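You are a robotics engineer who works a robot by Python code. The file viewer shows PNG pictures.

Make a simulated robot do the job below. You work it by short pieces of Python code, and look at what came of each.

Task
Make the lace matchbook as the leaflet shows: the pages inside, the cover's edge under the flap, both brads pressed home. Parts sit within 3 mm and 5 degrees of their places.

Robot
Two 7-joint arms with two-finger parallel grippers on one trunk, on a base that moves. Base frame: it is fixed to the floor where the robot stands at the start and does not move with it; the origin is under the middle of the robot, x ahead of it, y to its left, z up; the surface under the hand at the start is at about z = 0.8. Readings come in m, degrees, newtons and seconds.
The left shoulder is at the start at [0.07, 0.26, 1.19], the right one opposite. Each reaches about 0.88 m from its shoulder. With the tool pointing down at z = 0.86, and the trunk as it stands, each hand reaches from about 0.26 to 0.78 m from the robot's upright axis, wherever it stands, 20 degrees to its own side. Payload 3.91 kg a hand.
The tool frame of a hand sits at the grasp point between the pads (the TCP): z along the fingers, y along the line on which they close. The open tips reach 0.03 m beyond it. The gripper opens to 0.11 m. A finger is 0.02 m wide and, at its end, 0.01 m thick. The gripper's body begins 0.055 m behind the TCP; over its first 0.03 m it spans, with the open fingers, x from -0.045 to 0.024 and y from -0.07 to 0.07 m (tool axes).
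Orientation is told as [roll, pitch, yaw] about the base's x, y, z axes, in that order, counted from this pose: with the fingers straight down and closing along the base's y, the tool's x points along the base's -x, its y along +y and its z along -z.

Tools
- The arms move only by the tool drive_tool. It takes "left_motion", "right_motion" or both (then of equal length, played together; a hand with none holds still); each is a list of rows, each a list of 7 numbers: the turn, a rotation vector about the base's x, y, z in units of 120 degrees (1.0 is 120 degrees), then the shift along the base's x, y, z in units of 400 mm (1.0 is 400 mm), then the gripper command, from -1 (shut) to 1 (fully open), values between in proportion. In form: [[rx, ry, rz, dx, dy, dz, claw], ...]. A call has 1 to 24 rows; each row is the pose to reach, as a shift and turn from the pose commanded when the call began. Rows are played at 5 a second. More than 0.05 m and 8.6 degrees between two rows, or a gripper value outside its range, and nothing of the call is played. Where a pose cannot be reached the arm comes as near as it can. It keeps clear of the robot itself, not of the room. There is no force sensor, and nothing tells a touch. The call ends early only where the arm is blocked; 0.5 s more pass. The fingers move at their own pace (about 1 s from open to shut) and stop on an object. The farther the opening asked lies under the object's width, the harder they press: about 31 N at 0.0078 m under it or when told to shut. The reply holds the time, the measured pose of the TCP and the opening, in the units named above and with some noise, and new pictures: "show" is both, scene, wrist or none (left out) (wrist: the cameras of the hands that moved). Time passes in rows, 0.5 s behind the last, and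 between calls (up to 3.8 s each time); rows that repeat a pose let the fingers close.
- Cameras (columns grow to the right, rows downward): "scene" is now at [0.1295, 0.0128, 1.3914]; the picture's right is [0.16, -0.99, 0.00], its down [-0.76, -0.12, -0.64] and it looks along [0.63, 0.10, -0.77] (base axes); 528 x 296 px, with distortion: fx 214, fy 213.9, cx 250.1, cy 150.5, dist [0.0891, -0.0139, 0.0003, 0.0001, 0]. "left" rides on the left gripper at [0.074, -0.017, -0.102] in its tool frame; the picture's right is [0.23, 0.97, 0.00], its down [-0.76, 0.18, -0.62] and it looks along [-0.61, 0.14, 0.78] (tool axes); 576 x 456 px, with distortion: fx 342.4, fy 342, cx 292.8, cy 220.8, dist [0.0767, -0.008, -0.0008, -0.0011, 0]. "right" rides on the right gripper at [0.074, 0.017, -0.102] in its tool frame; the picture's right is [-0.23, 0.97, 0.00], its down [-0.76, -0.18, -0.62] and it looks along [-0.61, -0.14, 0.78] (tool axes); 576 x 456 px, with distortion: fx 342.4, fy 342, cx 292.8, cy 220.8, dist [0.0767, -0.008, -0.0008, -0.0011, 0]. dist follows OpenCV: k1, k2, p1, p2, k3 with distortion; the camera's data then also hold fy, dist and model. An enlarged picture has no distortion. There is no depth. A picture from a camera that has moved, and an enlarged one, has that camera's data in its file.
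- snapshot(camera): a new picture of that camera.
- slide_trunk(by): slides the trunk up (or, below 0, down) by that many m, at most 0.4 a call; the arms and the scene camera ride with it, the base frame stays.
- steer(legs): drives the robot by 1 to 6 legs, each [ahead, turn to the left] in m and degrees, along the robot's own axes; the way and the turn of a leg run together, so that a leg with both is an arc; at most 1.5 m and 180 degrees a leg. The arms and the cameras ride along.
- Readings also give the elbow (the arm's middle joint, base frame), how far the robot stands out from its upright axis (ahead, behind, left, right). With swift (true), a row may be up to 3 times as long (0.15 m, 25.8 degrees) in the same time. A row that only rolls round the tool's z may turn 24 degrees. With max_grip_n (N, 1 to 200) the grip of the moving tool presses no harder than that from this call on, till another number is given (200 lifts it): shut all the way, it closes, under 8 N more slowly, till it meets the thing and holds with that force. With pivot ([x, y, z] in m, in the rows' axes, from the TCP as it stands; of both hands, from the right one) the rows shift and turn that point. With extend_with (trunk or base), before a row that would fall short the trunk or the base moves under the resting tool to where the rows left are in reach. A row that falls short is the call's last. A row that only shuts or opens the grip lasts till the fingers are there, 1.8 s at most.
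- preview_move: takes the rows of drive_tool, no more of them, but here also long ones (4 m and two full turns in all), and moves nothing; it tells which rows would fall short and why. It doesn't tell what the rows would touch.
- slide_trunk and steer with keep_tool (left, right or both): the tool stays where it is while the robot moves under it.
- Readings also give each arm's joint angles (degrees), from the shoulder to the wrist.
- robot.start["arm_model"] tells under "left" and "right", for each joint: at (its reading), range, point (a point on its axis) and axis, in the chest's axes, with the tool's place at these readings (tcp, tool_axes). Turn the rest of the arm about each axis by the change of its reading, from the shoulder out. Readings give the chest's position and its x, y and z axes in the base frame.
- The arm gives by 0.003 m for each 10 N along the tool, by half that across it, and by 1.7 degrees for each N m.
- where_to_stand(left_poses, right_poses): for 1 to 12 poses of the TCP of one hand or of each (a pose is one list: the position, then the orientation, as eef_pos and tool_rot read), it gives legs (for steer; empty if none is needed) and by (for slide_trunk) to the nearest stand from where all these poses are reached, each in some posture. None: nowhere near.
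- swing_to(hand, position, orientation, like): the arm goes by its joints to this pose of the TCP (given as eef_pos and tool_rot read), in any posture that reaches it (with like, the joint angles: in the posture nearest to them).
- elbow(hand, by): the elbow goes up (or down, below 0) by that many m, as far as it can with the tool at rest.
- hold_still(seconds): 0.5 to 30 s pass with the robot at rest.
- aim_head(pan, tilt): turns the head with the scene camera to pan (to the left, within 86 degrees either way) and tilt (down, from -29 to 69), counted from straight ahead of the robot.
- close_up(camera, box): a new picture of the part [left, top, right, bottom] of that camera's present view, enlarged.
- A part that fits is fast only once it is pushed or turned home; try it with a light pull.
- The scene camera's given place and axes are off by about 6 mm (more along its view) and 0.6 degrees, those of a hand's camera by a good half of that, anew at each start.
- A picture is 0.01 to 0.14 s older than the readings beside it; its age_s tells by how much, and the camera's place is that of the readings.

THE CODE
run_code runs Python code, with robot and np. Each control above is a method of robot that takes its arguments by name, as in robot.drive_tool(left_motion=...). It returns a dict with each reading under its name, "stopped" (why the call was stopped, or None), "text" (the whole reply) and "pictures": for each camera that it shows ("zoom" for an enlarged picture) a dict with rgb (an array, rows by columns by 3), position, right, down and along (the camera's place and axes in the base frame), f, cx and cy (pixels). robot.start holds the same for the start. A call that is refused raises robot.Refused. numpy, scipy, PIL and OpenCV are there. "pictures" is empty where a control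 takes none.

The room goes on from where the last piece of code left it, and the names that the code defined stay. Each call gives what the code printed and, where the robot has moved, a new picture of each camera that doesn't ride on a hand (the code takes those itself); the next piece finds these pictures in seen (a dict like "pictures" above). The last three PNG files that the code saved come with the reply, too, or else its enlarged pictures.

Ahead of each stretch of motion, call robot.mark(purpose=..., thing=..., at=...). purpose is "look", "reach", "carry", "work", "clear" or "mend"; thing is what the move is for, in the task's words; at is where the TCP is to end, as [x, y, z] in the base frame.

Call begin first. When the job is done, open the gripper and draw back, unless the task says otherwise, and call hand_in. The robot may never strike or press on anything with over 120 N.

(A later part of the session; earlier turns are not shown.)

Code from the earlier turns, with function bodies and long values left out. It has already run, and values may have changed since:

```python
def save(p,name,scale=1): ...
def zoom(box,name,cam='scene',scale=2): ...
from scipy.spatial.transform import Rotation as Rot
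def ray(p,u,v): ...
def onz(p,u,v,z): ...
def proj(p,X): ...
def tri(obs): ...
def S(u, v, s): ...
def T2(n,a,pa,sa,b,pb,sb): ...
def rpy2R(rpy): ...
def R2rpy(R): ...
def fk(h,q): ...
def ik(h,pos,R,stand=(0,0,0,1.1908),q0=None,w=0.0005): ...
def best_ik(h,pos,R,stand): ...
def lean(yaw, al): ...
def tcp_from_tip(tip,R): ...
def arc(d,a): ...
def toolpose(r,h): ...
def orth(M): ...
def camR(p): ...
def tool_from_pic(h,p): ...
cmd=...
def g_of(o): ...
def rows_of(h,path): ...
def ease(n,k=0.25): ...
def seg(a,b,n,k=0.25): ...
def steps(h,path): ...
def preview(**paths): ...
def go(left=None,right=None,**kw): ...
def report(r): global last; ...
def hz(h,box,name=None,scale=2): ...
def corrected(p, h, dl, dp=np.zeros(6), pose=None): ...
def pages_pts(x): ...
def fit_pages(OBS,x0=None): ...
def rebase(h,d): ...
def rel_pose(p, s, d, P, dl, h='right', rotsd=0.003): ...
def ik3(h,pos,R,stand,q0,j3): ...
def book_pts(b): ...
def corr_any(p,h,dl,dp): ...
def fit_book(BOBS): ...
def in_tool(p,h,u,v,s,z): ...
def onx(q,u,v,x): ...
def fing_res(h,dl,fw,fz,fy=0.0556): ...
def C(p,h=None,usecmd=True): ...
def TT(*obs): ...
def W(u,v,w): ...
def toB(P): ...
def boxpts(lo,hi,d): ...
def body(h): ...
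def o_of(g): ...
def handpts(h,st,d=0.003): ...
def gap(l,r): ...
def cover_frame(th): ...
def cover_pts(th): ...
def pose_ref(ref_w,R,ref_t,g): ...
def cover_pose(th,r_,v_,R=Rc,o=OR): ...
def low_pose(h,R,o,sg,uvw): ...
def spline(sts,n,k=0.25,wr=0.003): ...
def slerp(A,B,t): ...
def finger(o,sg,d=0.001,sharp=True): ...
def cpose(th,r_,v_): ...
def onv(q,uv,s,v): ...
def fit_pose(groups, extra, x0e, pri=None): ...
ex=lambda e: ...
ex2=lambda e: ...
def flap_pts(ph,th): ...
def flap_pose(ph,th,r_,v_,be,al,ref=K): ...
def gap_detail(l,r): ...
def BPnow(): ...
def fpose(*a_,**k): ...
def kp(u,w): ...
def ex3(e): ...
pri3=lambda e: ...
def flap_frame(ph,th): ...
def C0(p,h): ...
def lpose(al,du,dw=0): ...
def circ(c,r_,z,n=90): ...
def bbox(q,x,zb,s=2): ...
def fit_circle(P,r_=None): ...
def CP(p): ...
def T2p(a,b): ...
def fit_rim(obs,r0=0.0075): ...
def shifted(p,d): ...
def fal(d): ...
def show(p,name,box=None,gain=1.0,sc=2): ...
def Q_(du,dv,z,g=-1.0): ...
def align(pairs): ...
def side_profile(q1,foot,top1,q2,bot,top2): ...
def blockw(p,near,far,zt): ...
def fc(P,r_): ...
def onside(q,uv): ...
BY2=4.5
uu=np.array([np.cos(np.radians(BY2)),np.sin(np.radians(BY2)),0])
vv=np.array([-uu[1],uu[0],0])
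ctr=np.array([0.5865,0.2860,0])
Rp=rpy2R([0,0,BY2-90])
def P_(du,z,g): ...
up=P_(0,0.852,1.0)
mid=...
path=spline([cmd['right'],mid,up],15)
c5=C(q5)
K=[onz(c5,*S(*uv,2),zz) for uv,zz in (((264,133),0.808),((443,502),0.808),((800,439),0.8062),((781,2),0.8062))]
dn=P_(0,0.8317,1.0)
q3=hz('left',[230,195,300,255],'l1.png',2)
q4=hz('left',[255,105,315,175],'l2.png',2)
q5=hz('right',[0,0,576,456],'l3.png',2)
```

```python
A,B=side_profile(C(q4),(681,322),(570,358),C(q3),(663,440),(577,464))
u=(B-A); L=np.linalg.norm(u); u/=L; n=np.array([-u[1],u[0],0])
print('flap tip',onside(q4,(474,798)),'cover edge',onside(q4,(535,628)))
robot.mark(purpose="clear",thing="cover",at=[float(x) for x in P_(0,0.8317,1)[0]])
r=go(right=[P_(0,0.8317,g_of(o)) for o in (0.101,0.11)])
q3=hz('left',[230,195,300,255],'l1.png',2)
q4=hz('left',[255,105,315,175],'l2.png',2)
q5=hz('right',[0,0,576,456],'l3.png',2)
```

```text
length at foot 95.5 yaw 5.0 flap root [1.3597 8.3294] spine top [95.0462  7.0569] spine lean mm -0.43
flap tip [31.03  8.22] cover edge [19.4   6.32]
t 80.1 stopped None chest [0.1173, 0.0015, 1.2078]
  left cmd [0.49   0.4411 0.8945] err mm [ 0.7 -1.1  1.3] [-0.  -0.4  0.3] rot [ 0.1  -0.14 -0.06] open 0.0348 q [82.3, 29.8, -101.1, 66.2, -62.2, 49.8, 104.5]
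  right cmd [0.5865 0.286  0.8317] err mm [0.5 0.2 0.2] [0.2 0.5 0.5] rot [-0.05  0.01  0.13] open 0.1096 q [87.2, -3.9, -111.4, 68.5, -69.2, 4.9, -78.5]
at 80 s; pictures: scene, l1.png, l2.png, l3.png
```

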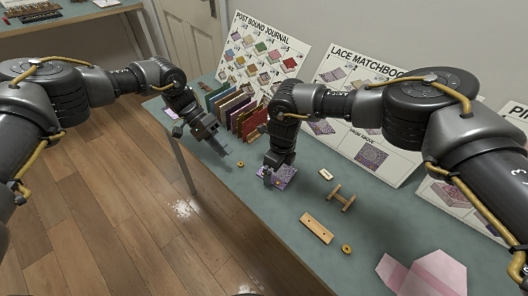

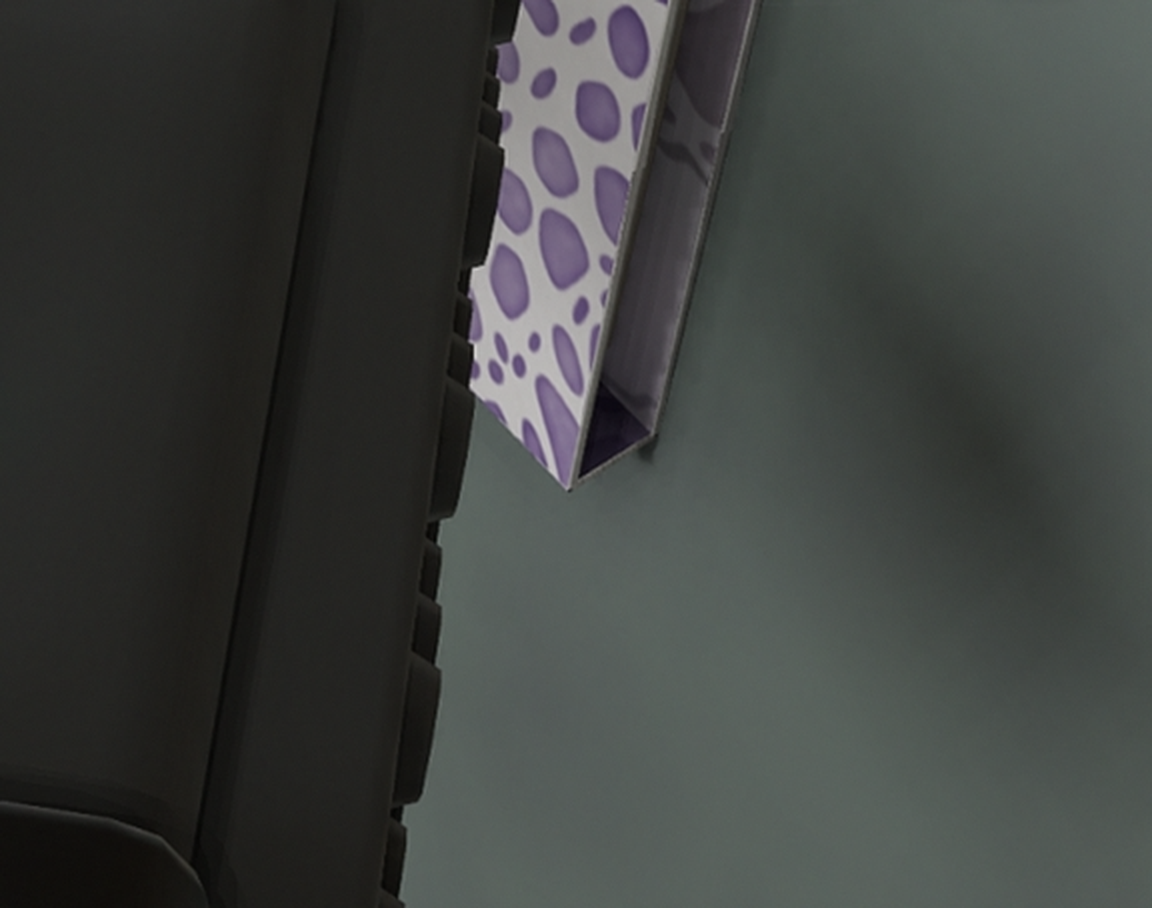

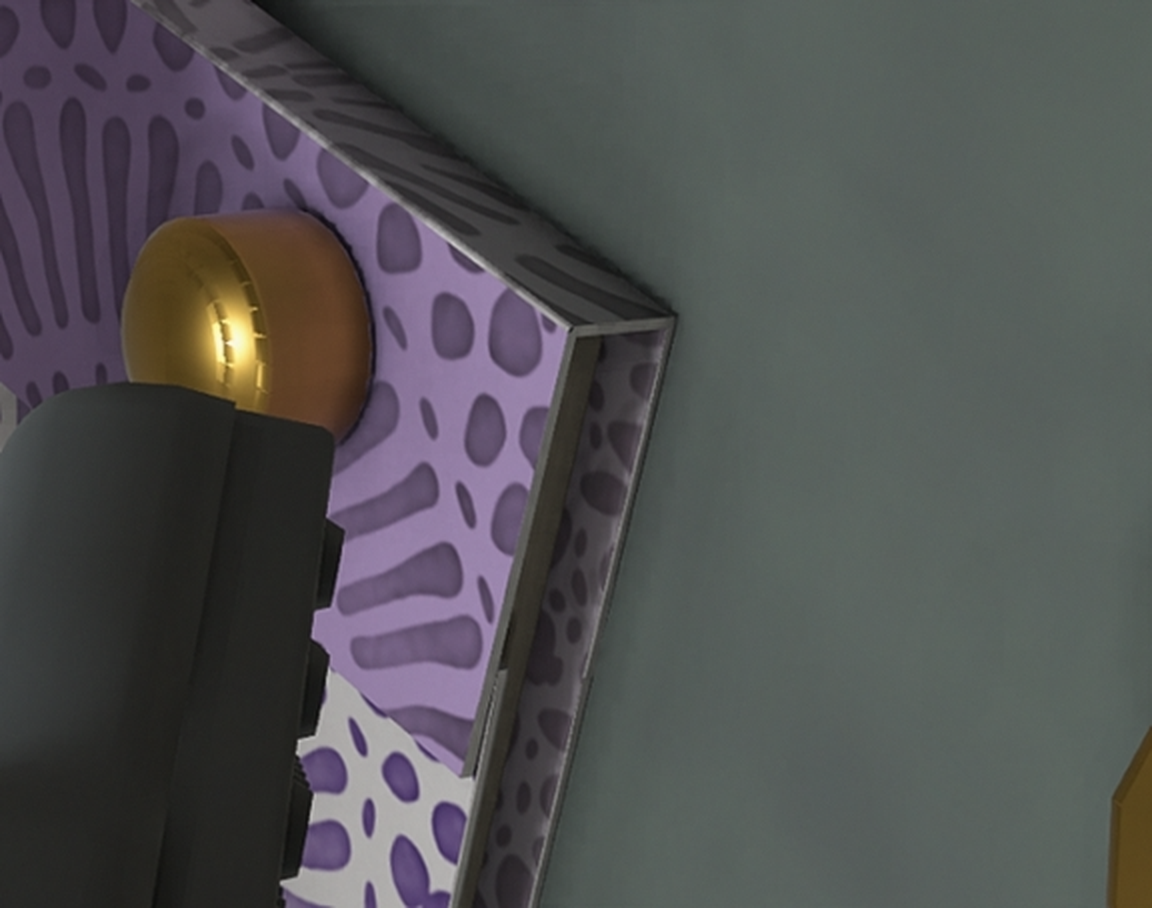

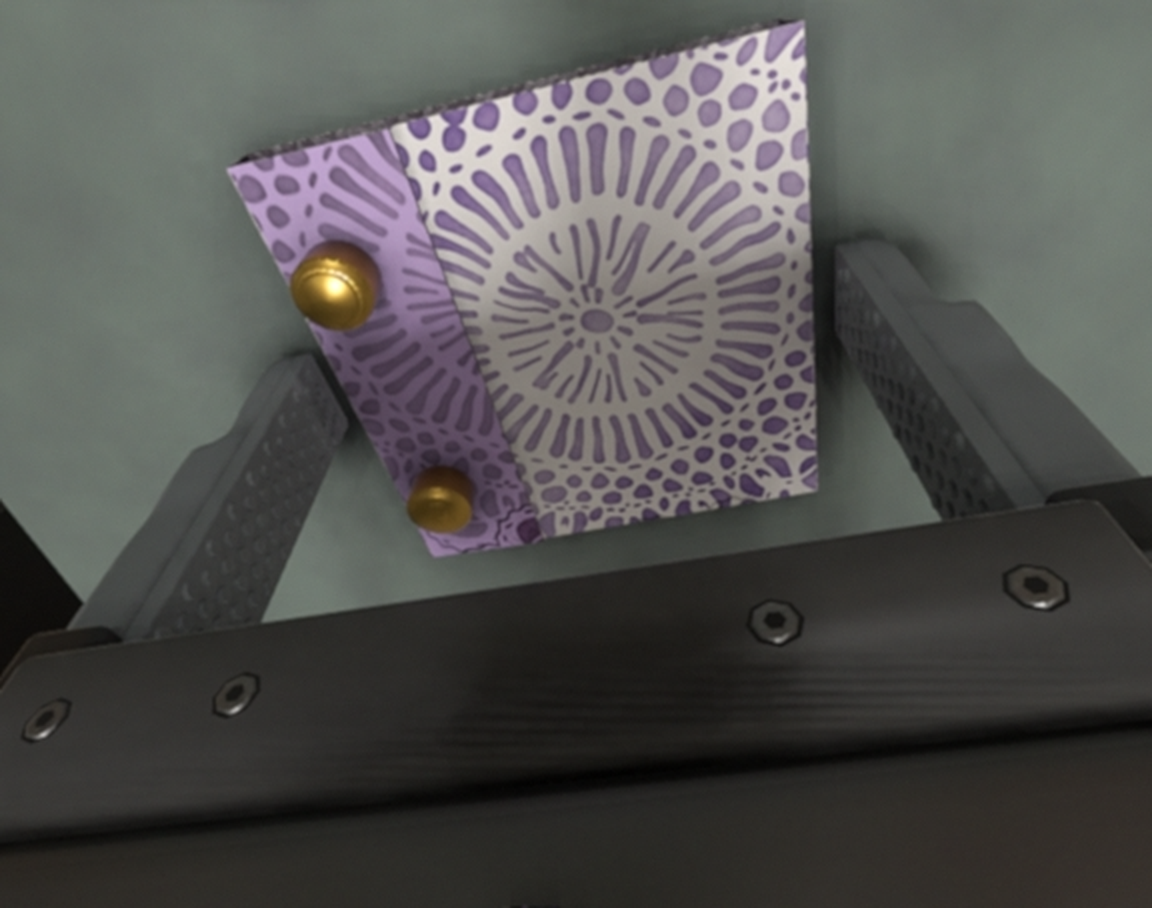

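```python
A,B=side_profile(C(q4),(677,315),(570,328),C(q3),(657,435),(570,491))
u=(B-A); L=np.linalg.norm(u); u/=L; n=np.array([-u[1],u[0],0])
print('flap tip',onside(q4,(468,776)),'cover edge',onside(q4,(503,671)))
c5=C(q5)
K=[onz(c5,*S(*uv,2),zz) for uv,zz in (((227,168),0.8083),((434,557),0.8083),((817,490),0.8067),((804,20),0.8067))]
for k in K: print(np.round(k,4), np.round([(k-ctr)@uu*1000,(k-ctr)@vv*1000],1))
zl=hz('scene',[310,40,430,180],'l1.png',3)
q6=hz('left',[270,135,300,170],'l2.png',2)
```

```text
length at foot 95.7 yaw 4.9 flap root [-0.0811  8.4076] spine top [98.1169  6.5416] spine lean mm 2.39
flap tip [29.88  8.64] cover edge [22.65  7.68]
[0.5337 0.3326 0.8083] [-49.   50.6]
[0.5419 0.2313 0.8083] [-48.7 -51.1]
[0.6398 0.2396 0.8067] [ 49.5 -50.5]
[0.6319 0.3405 0.8067] [49.5 50.8]
at 80 s; pictures: l1.png, l2.png
```

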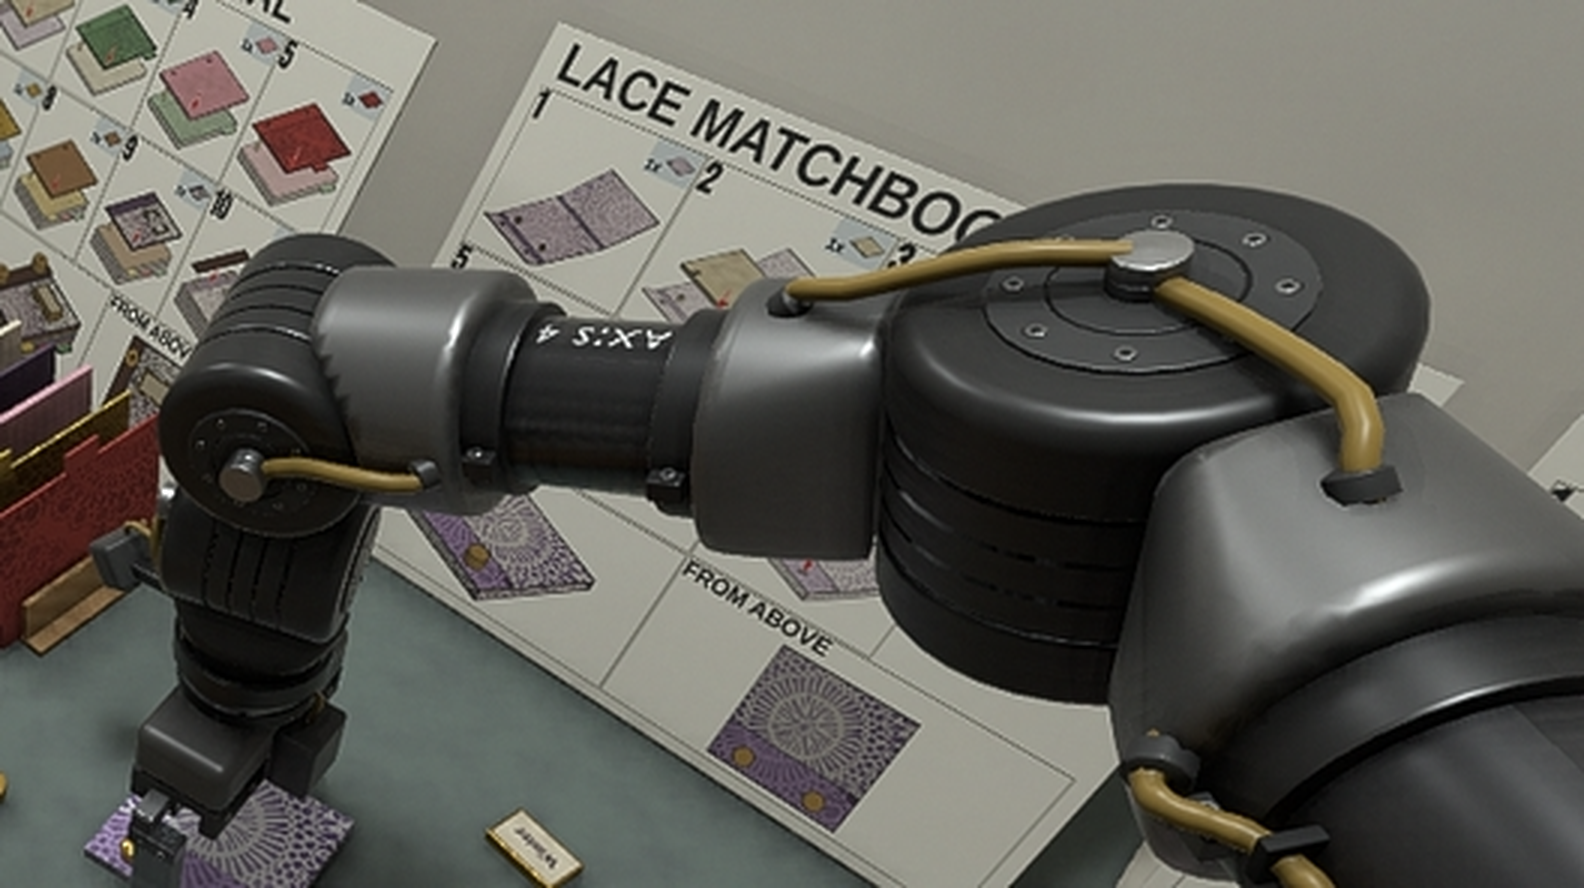

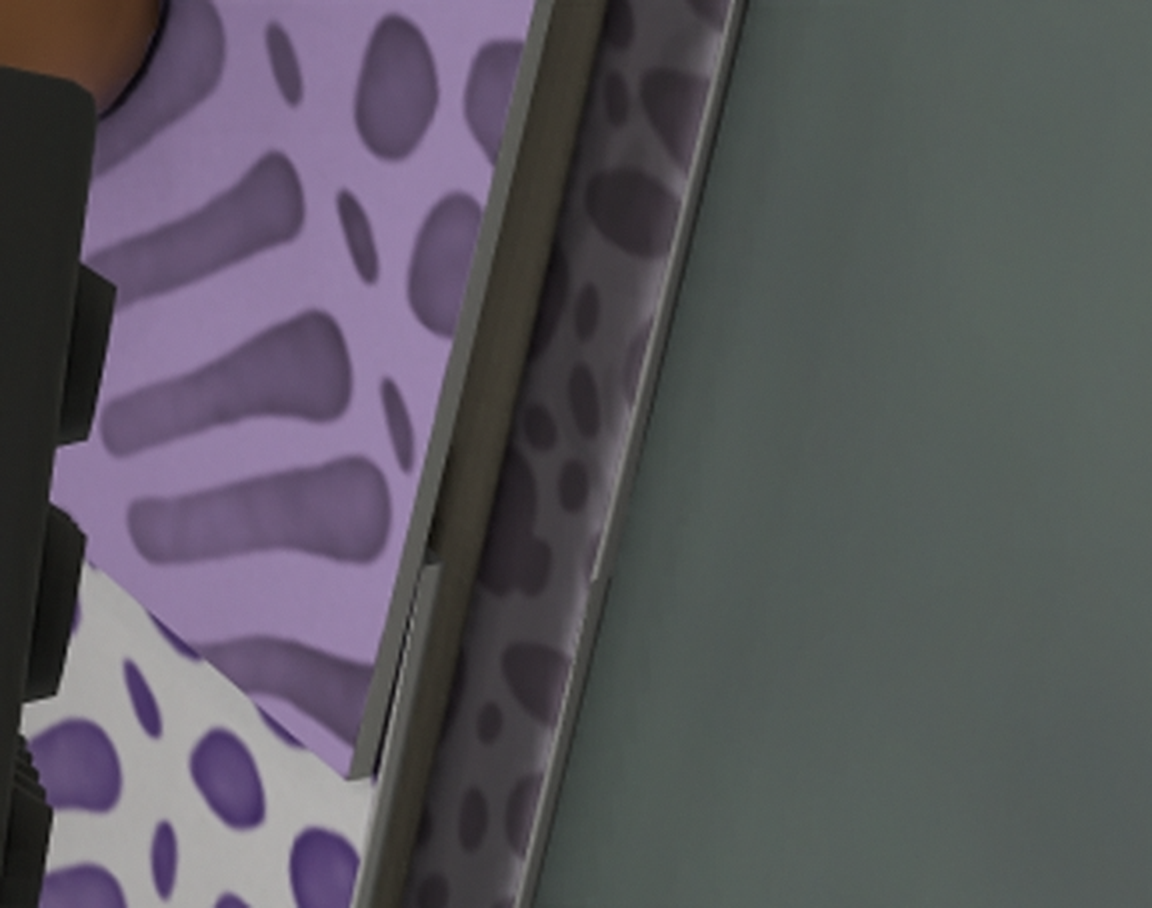

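```python
Rt=Rot.from_rotvec(-np.radians(1.85)*vv).as_matrix()@Rp
def T_(o,z=0.8323,du=-0.002): return [ctr+uu*du+np.array([0,0,z]),Rt,g_of(o)]
robot.mark(purpose="work",thing="cover",at=[float(x) for x in T_(0.1)[0]])
r=go(right=[T_(o) for o in (0.107,0.102,0.098,0.095,0.0928,0.0928)],max_grip_n=10)
q3=hz('left',[230,195,300,255],'l1.png',2)
q4=hz('left',[255,105,315,175],'l2.png',2)
q5=hz('right',[0,0,576,456],'l3.png',2)
```

```text
t 82.0 stopped None chest [0.1172, 0.0014, 1.2078]
  left cmd [0.49   0.4411 0.8945] err mm [ 0.7 -1.2  1.3] [-0.1 -0.5  0.3] rot [ 0.1  -0.13 -0.06] open 0.0348 q [82.3, 29.8, -101.1, 66.1, -62.2, 49.8, 104.5]
  right cmd [0.5845 0.2858 0.8323] err mm [ 0.8 -0.6  0.1] [ 0.2  0.4 -0.1] rot [ 0.16  0.02 -0.05] open 0.0948 q [87.4, -3.9, -111.4, 70.2, -69.4, 2.8, -76.7]
at 82 s; pictures: scene, l1.png, l2.png, l3.png
```

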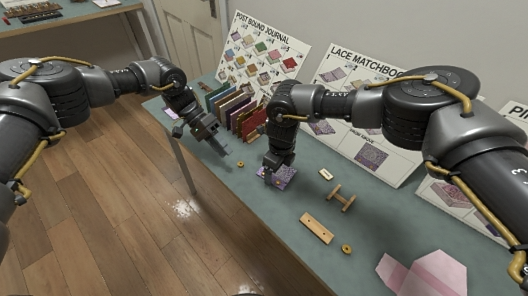

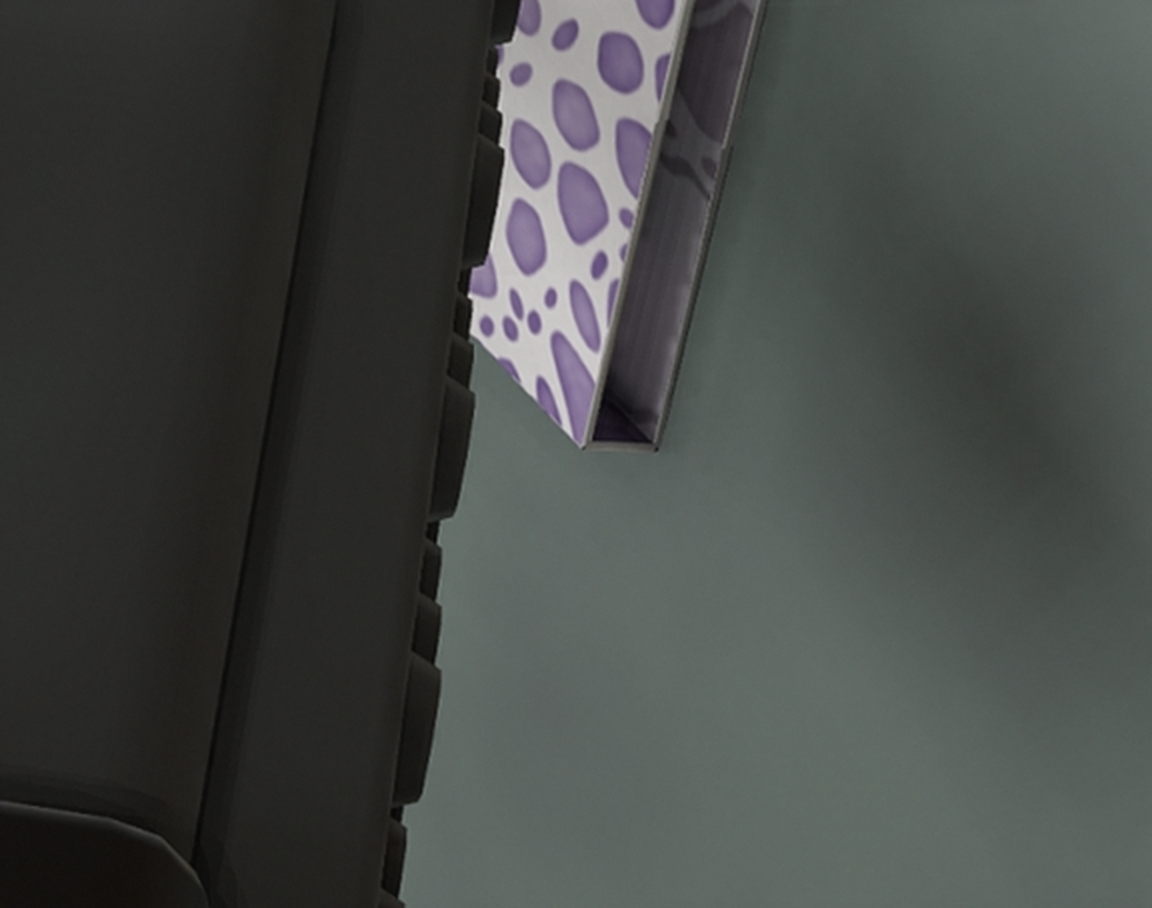

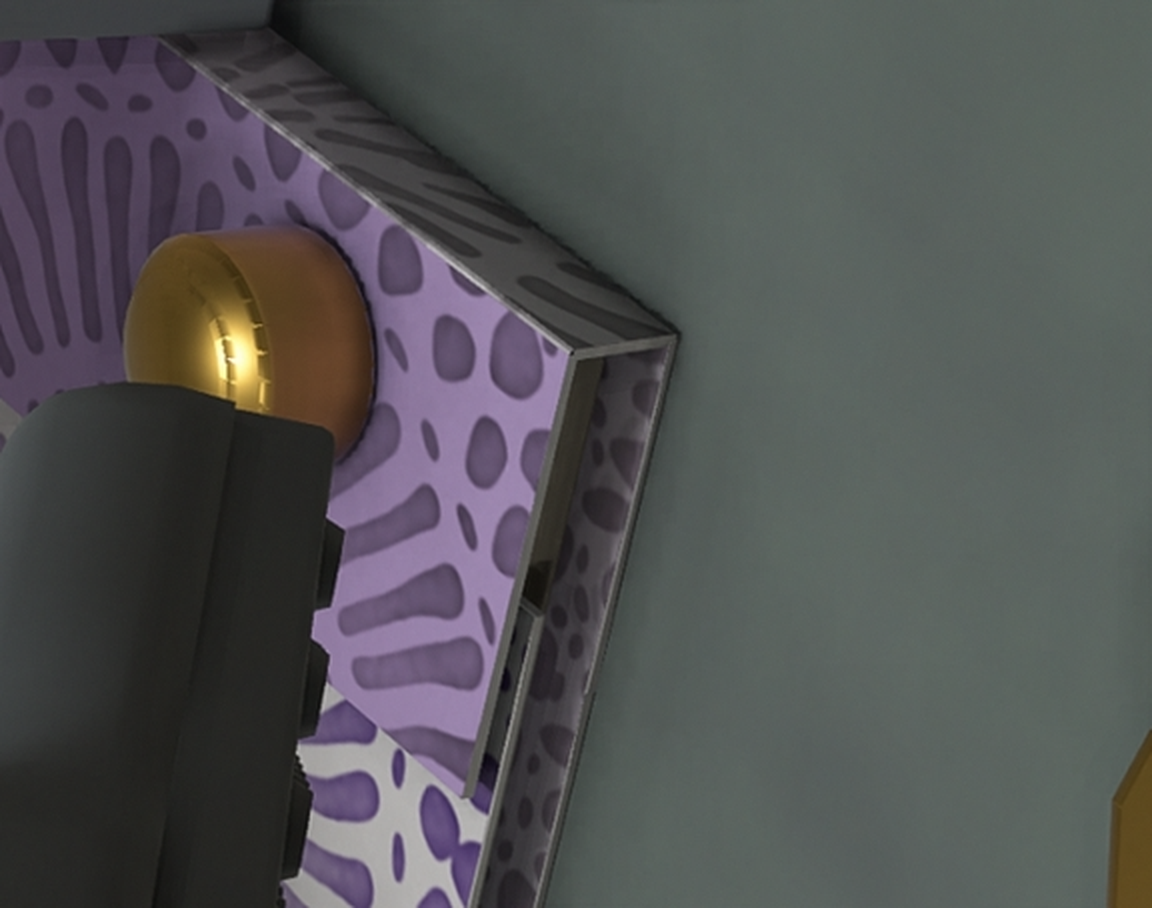

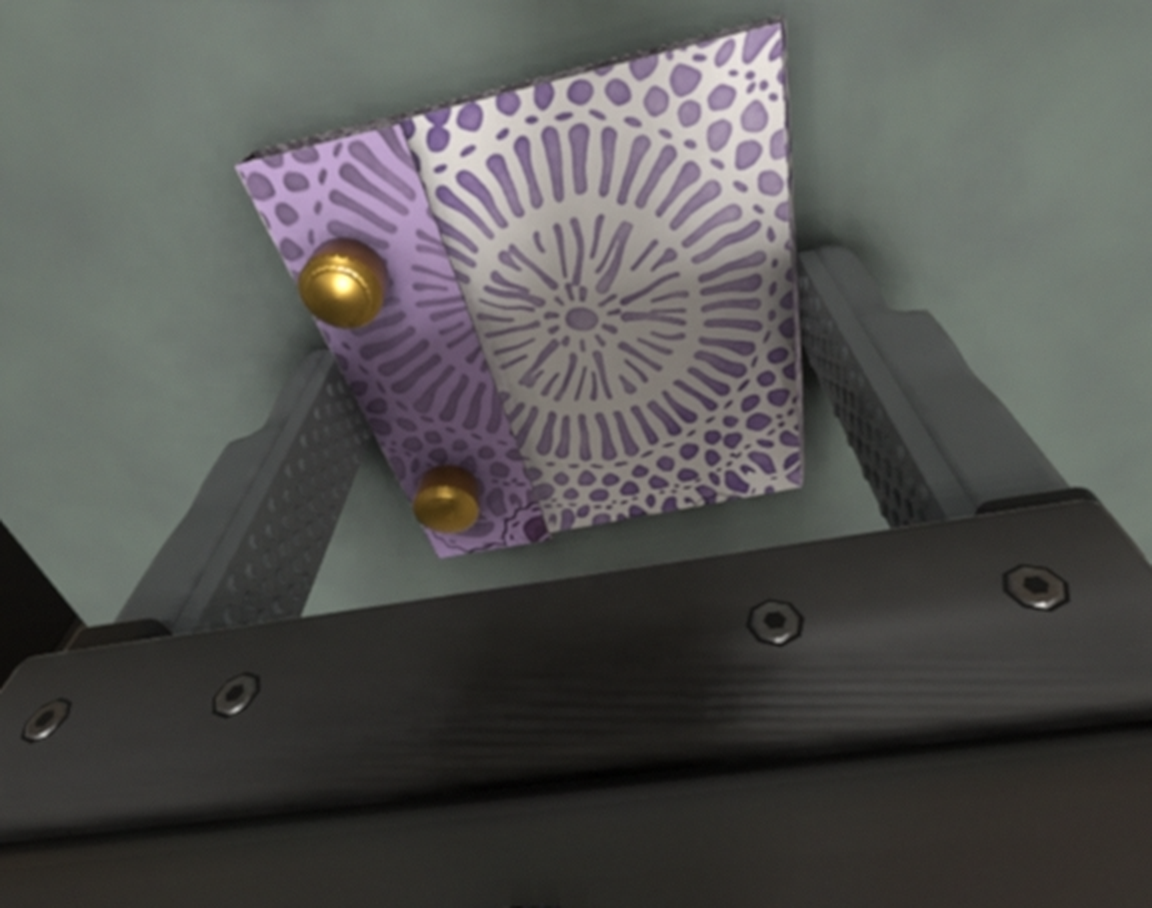

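```python
A,B=side_profile(C(q4),(679,335),(570,352),C(q3),(658,451),(584,448))
u=(B-A); L=np.linalg.norm(u); u/=L; n=np.array([-u[1],u[0],0])
print('flap tip',onside(q4,(467,797)),'cover edge',onside(q4,(540,611)))
c5=C(q5)
for uv in ((340,290),(445,508)):
    k=onz(c5,*S(*uv,2),0.818); print('brad',np.round([(k-A)@u*1000,(k-A)@n*1000],1))
```

```text
length at foot 95.7 yaw 4.8 flap root [0.1365 8.5129] spine top [93.239   6.5809] spine lean mm -2.46
flap tip [30.05  8.81] cover edge [17.44  6.25]
brad [ 12.  -22.8]
brad [ 11.6 -77.6]
at 82 s; pictures: none, as the robot has not moved
```

```python
o1=T_(0.0928); o2=T_(0.101); o3=T_(0.11)
s1=[o3[0]+np.array([0,0,0.035]),Rt,1.0]
s2=[o3[0]+np.array([-0.015,-0.025,0.09]),Rp,1.0]
s3=[np.array([0.52,0.13,0.985]),Rp,1.0]
path=[o1,o2,o3]+spline([o3,s1,s2,s3],11)
print([round(gap(cmd['left'],s),3) for s in path])
preview(right=path)
robot.mark(purpose="clear",thing="matchbook",at=[float(x) for x in s3[0]])
r=go(right=path,max_grip_n=200)
q3=hz('left',[230,195,300,255],'l1.png',2)
q4=hz('left',[255,105,315,175],'l2.png',2)
z=hz('scene',[245,150,320,200],'l3.png',2.5)
```

```text
[np.float64(0.071), np.float64(0.071), np.float64(0.071), np.float64(0.073), np.float64(0.076), np.float64(0.078), np.float64(0.088), np.float64(0.105), np.float64(0.126), np.float64(0.152), np.float64(0.181), np.float64(0.209), np.float64(0.226), np.float64(0.232)]
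[(np.float64(0.03242146019013648), np.float64(1.2396132650951799))]
every row is in reach
t 85.5 stopped None chest [0.1172, 0.0014, 1.2076]
  left cmd [0.49   0.4411 0.8945] err mm [ 0.7 -1.2  1.3] [-0.1 -0.5  0.3] rot [ 0.09 -0.14 -0.06] open 0.0348 q [82.7, 29.9, -102.1, 66.6, -60.9, 50.2, 105.4]
  right cmd [0.52  0.13  0.985] err mm [1.  0.  0.4] [-0.3  0.2 -0.6] rot [ 0.16 -0.1   0.01] open 0.11 q [109.3, 15.4, -106.4, 124.9, -70.4, 8.9, -43.8]
at 86 s; pictures: scene, l1.png, l2.png, l3.png
```

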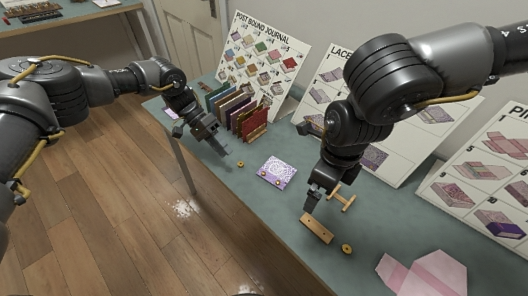

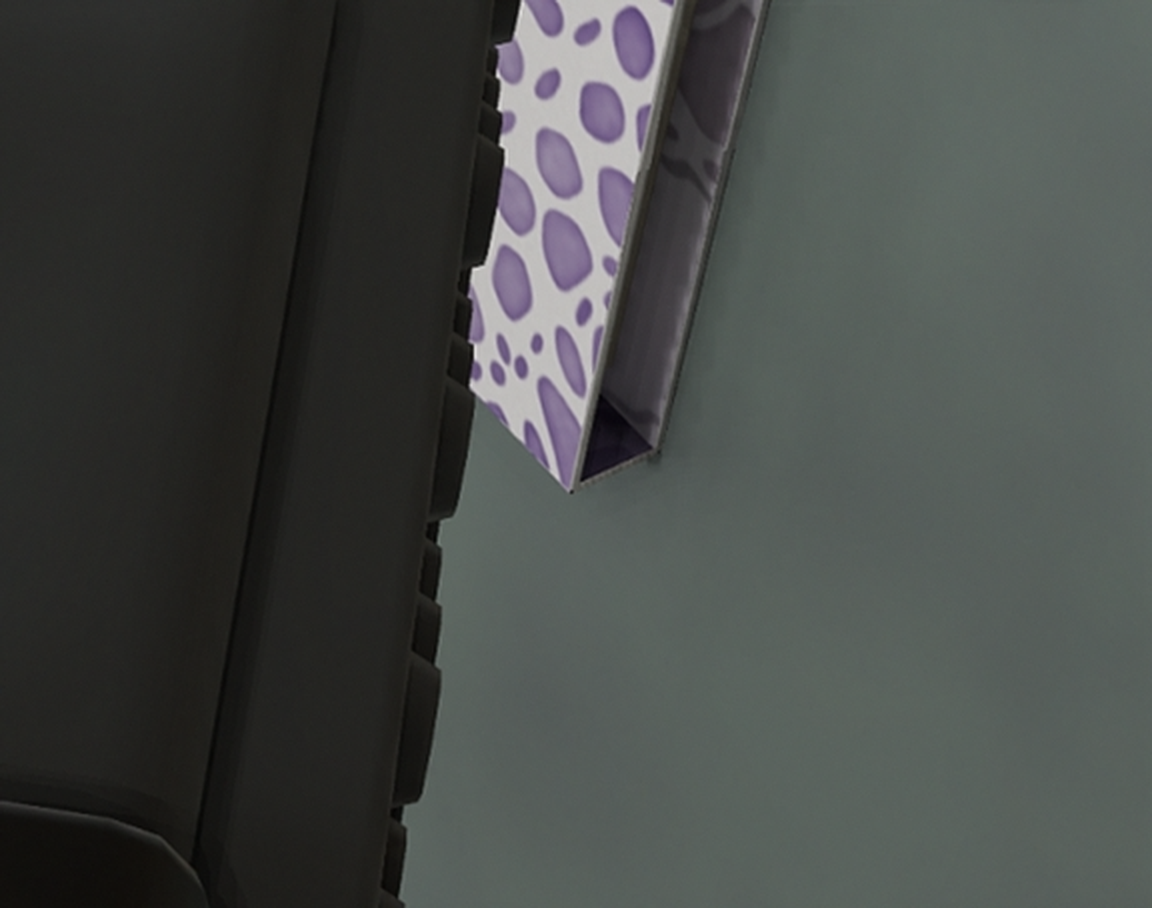

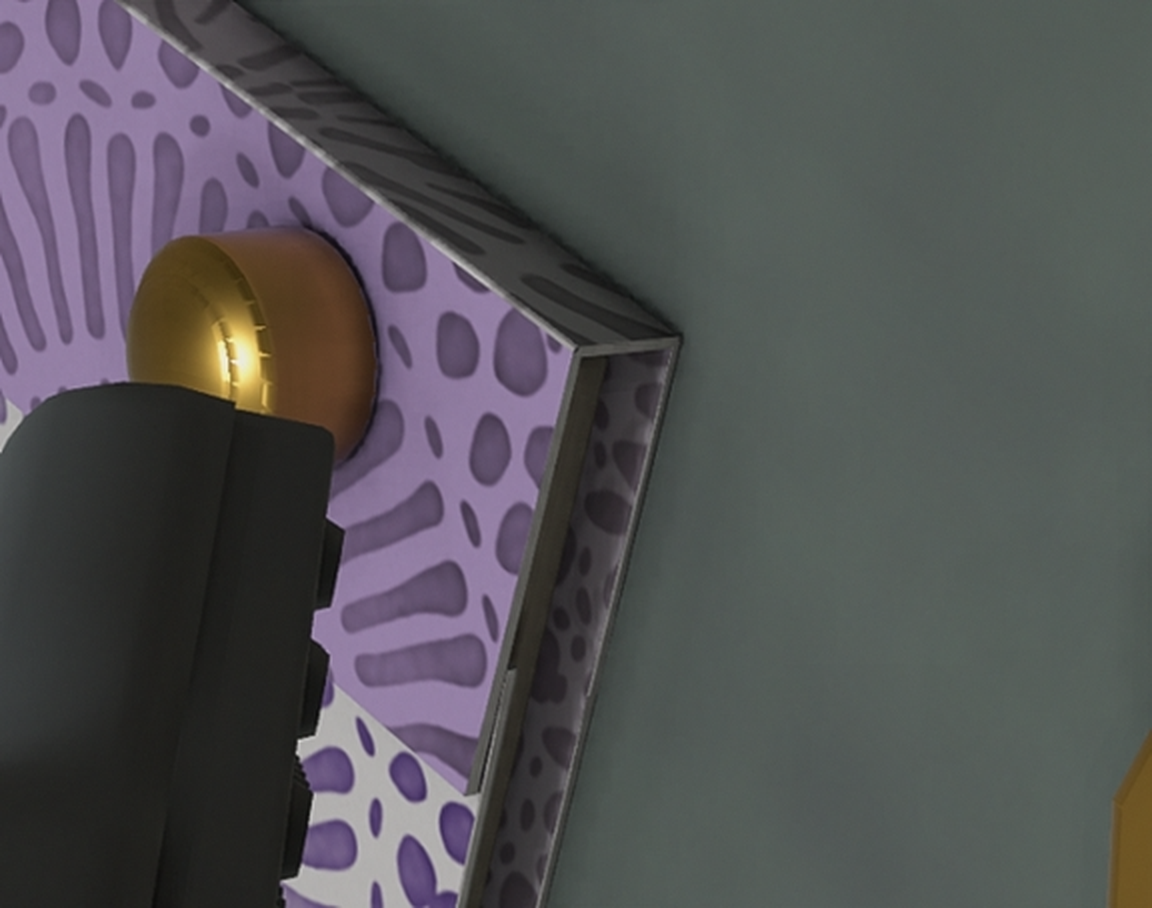

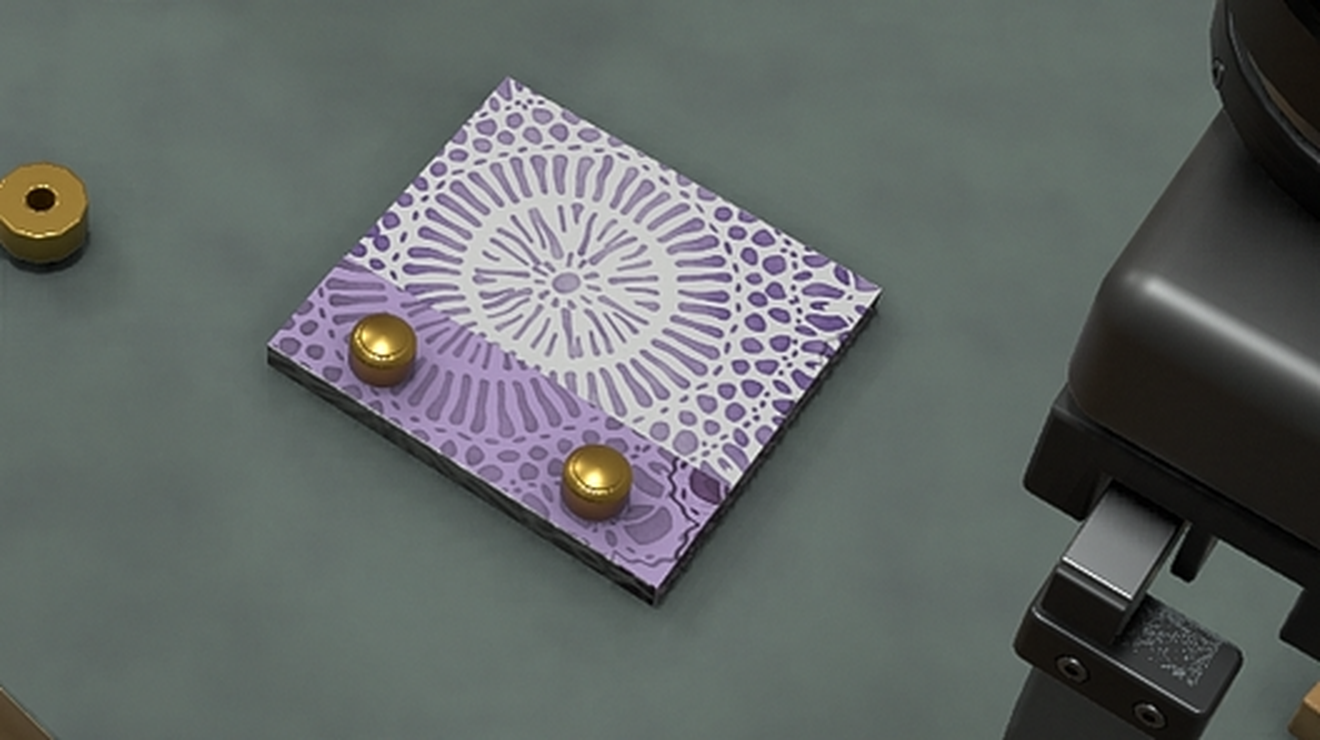

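```python
A,B=side_profile(C(q4),(682,337),(575,347),C(q3),(659,454),(571,493))
u=(B-A); L=np.linalg.norm(u); u/=L; n=np.array([-u[1],u[0],0])
print('flap tip',onside(q4,(471,794)),'cover edge',onside(q4,(513,671)))
q7=hz('left',[195,70,300,155],'l1.png',2)
zl=hz('scene',[345,135,400,180],'l2.png',2.5)
z2=hz('scene',[254,168,287,195],'l3.png',2.5)
```

```text
length at foot 95.9 yaw 4.7 flap root [-0.3031  8.4799] spine top [96.6891  6.953 ] spine lean mm 0.83
flap tip [29.72  8.76] cover edge [21.23  7.59]
at 86 s; pictures: l1.png, l2.png, l3.png
```

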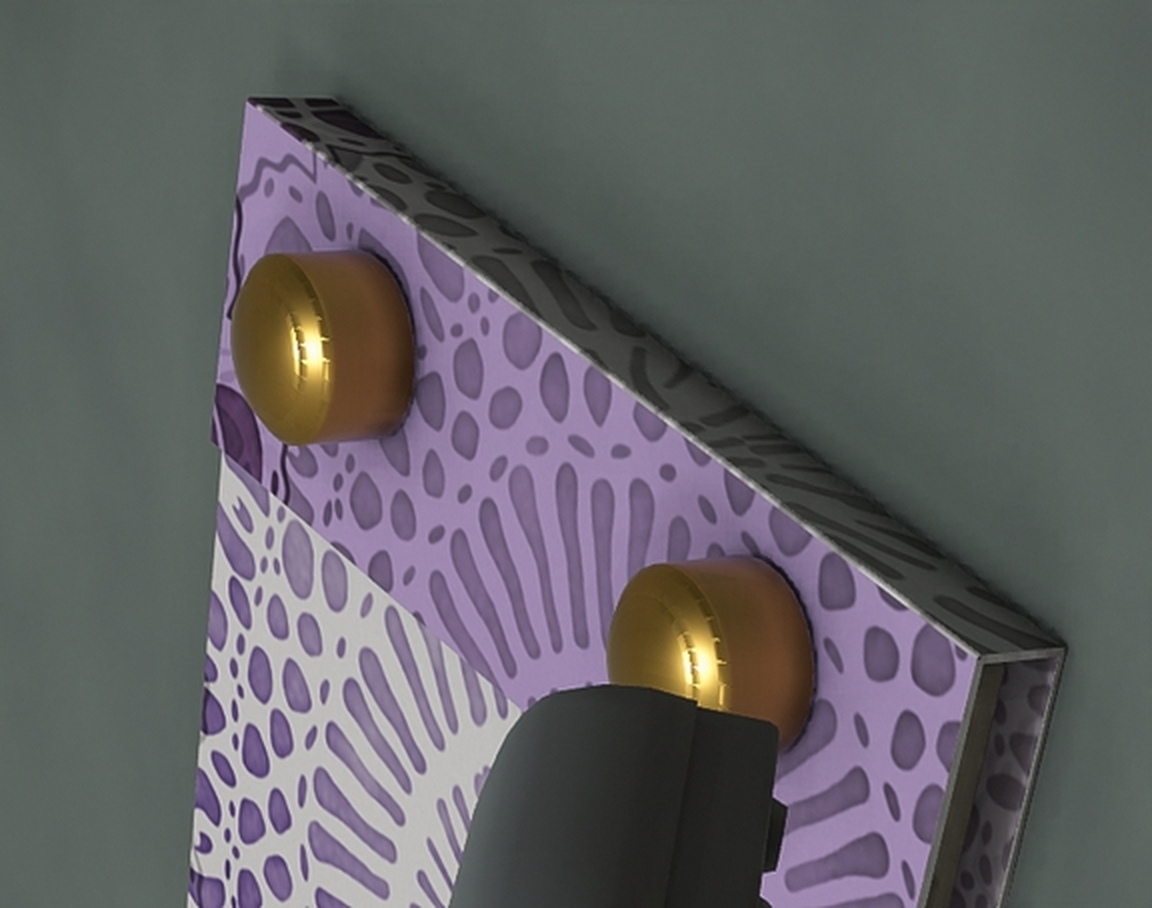

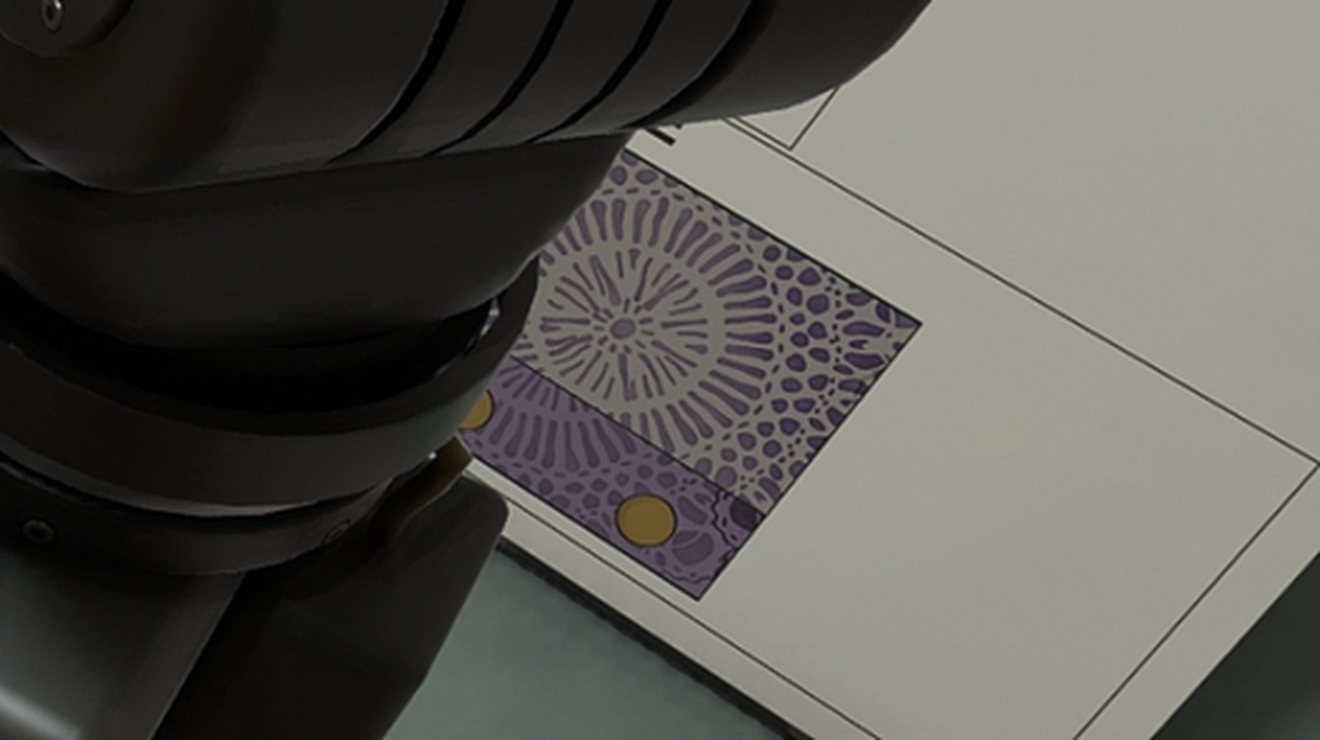

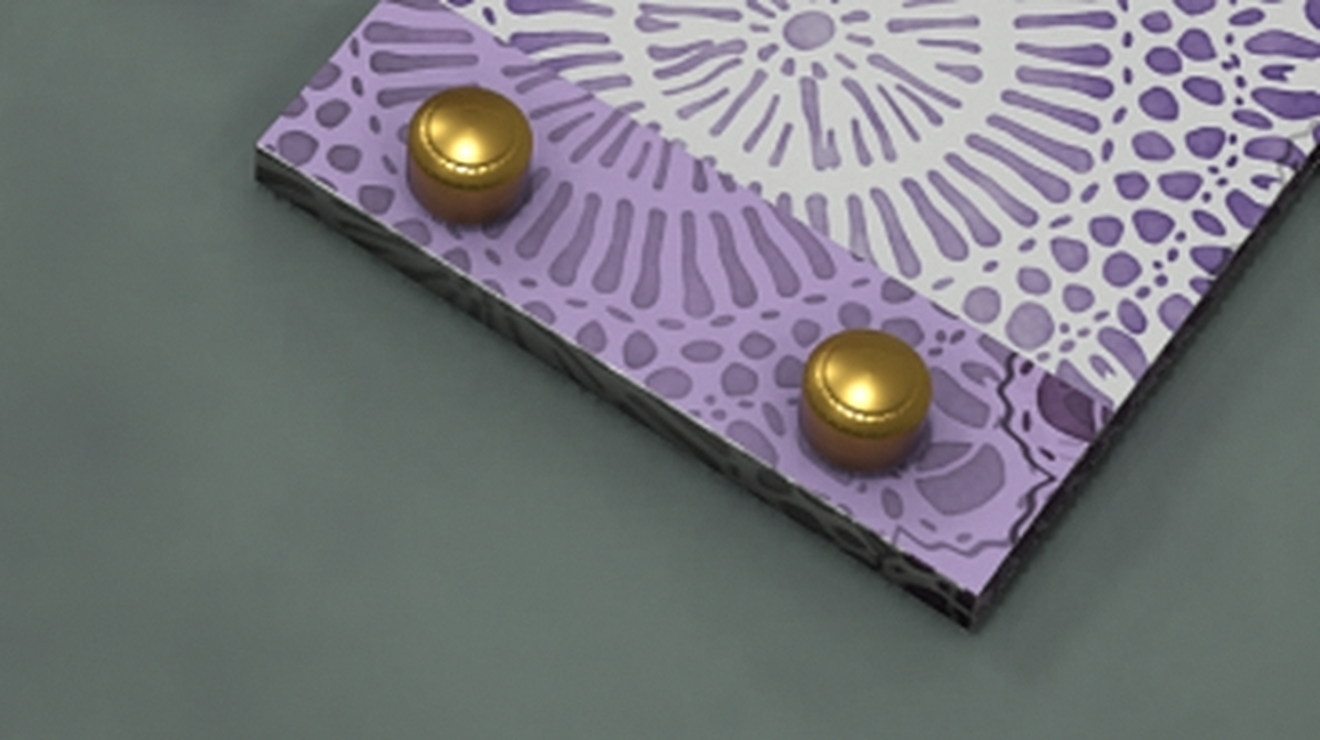

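```python
a=cmd['left']; b=[a[0]+np.array([-0.05,0.02,0.075]),a[1],1.0]
path=seg(a,b,6)
preview(left=path)
robot.mark(purpose="clear",thing="matchbook",at=[float(x) for x in b[0]])
r=go(left=path)
z=hz('scene',[245,150,320,200],'l3.png',2.5)
z2=hz('scene',[180,70,480,296],'l2.png',2.5)
q8=hz('left',[120,100,420,340],'l1.png',2)
```

```text
[(np.float64(0.020517983680688162), np.float64(0.0))]
every row is in reach
t 87.2 stopped None chest [0.1176, 0.0013, 1.2076]
  left cmd [0.44   0.4611 0.9695] err mm [-2.4 -0.9 -0.7] [-1.1  0.2  0.6] rot [ 0.13 -0.15  0.22] open 0.1099 q [88.1, 41.3, -96.1, 81.5, -67.1, 48.8, 109.7]
  right cmd [0.52  0.13  0.985] err mm [1.4 0.  0. ] [-0.1 -0.2 -1.6] rot [ 0.16 -0.06 -0.05] open 0.11 q [109.3, 15.4, -106.4, 124.8, -70.4, 9.0, -43.8]
at 87 s; pictures: scene, l3.png, l2.png, l1.png
```

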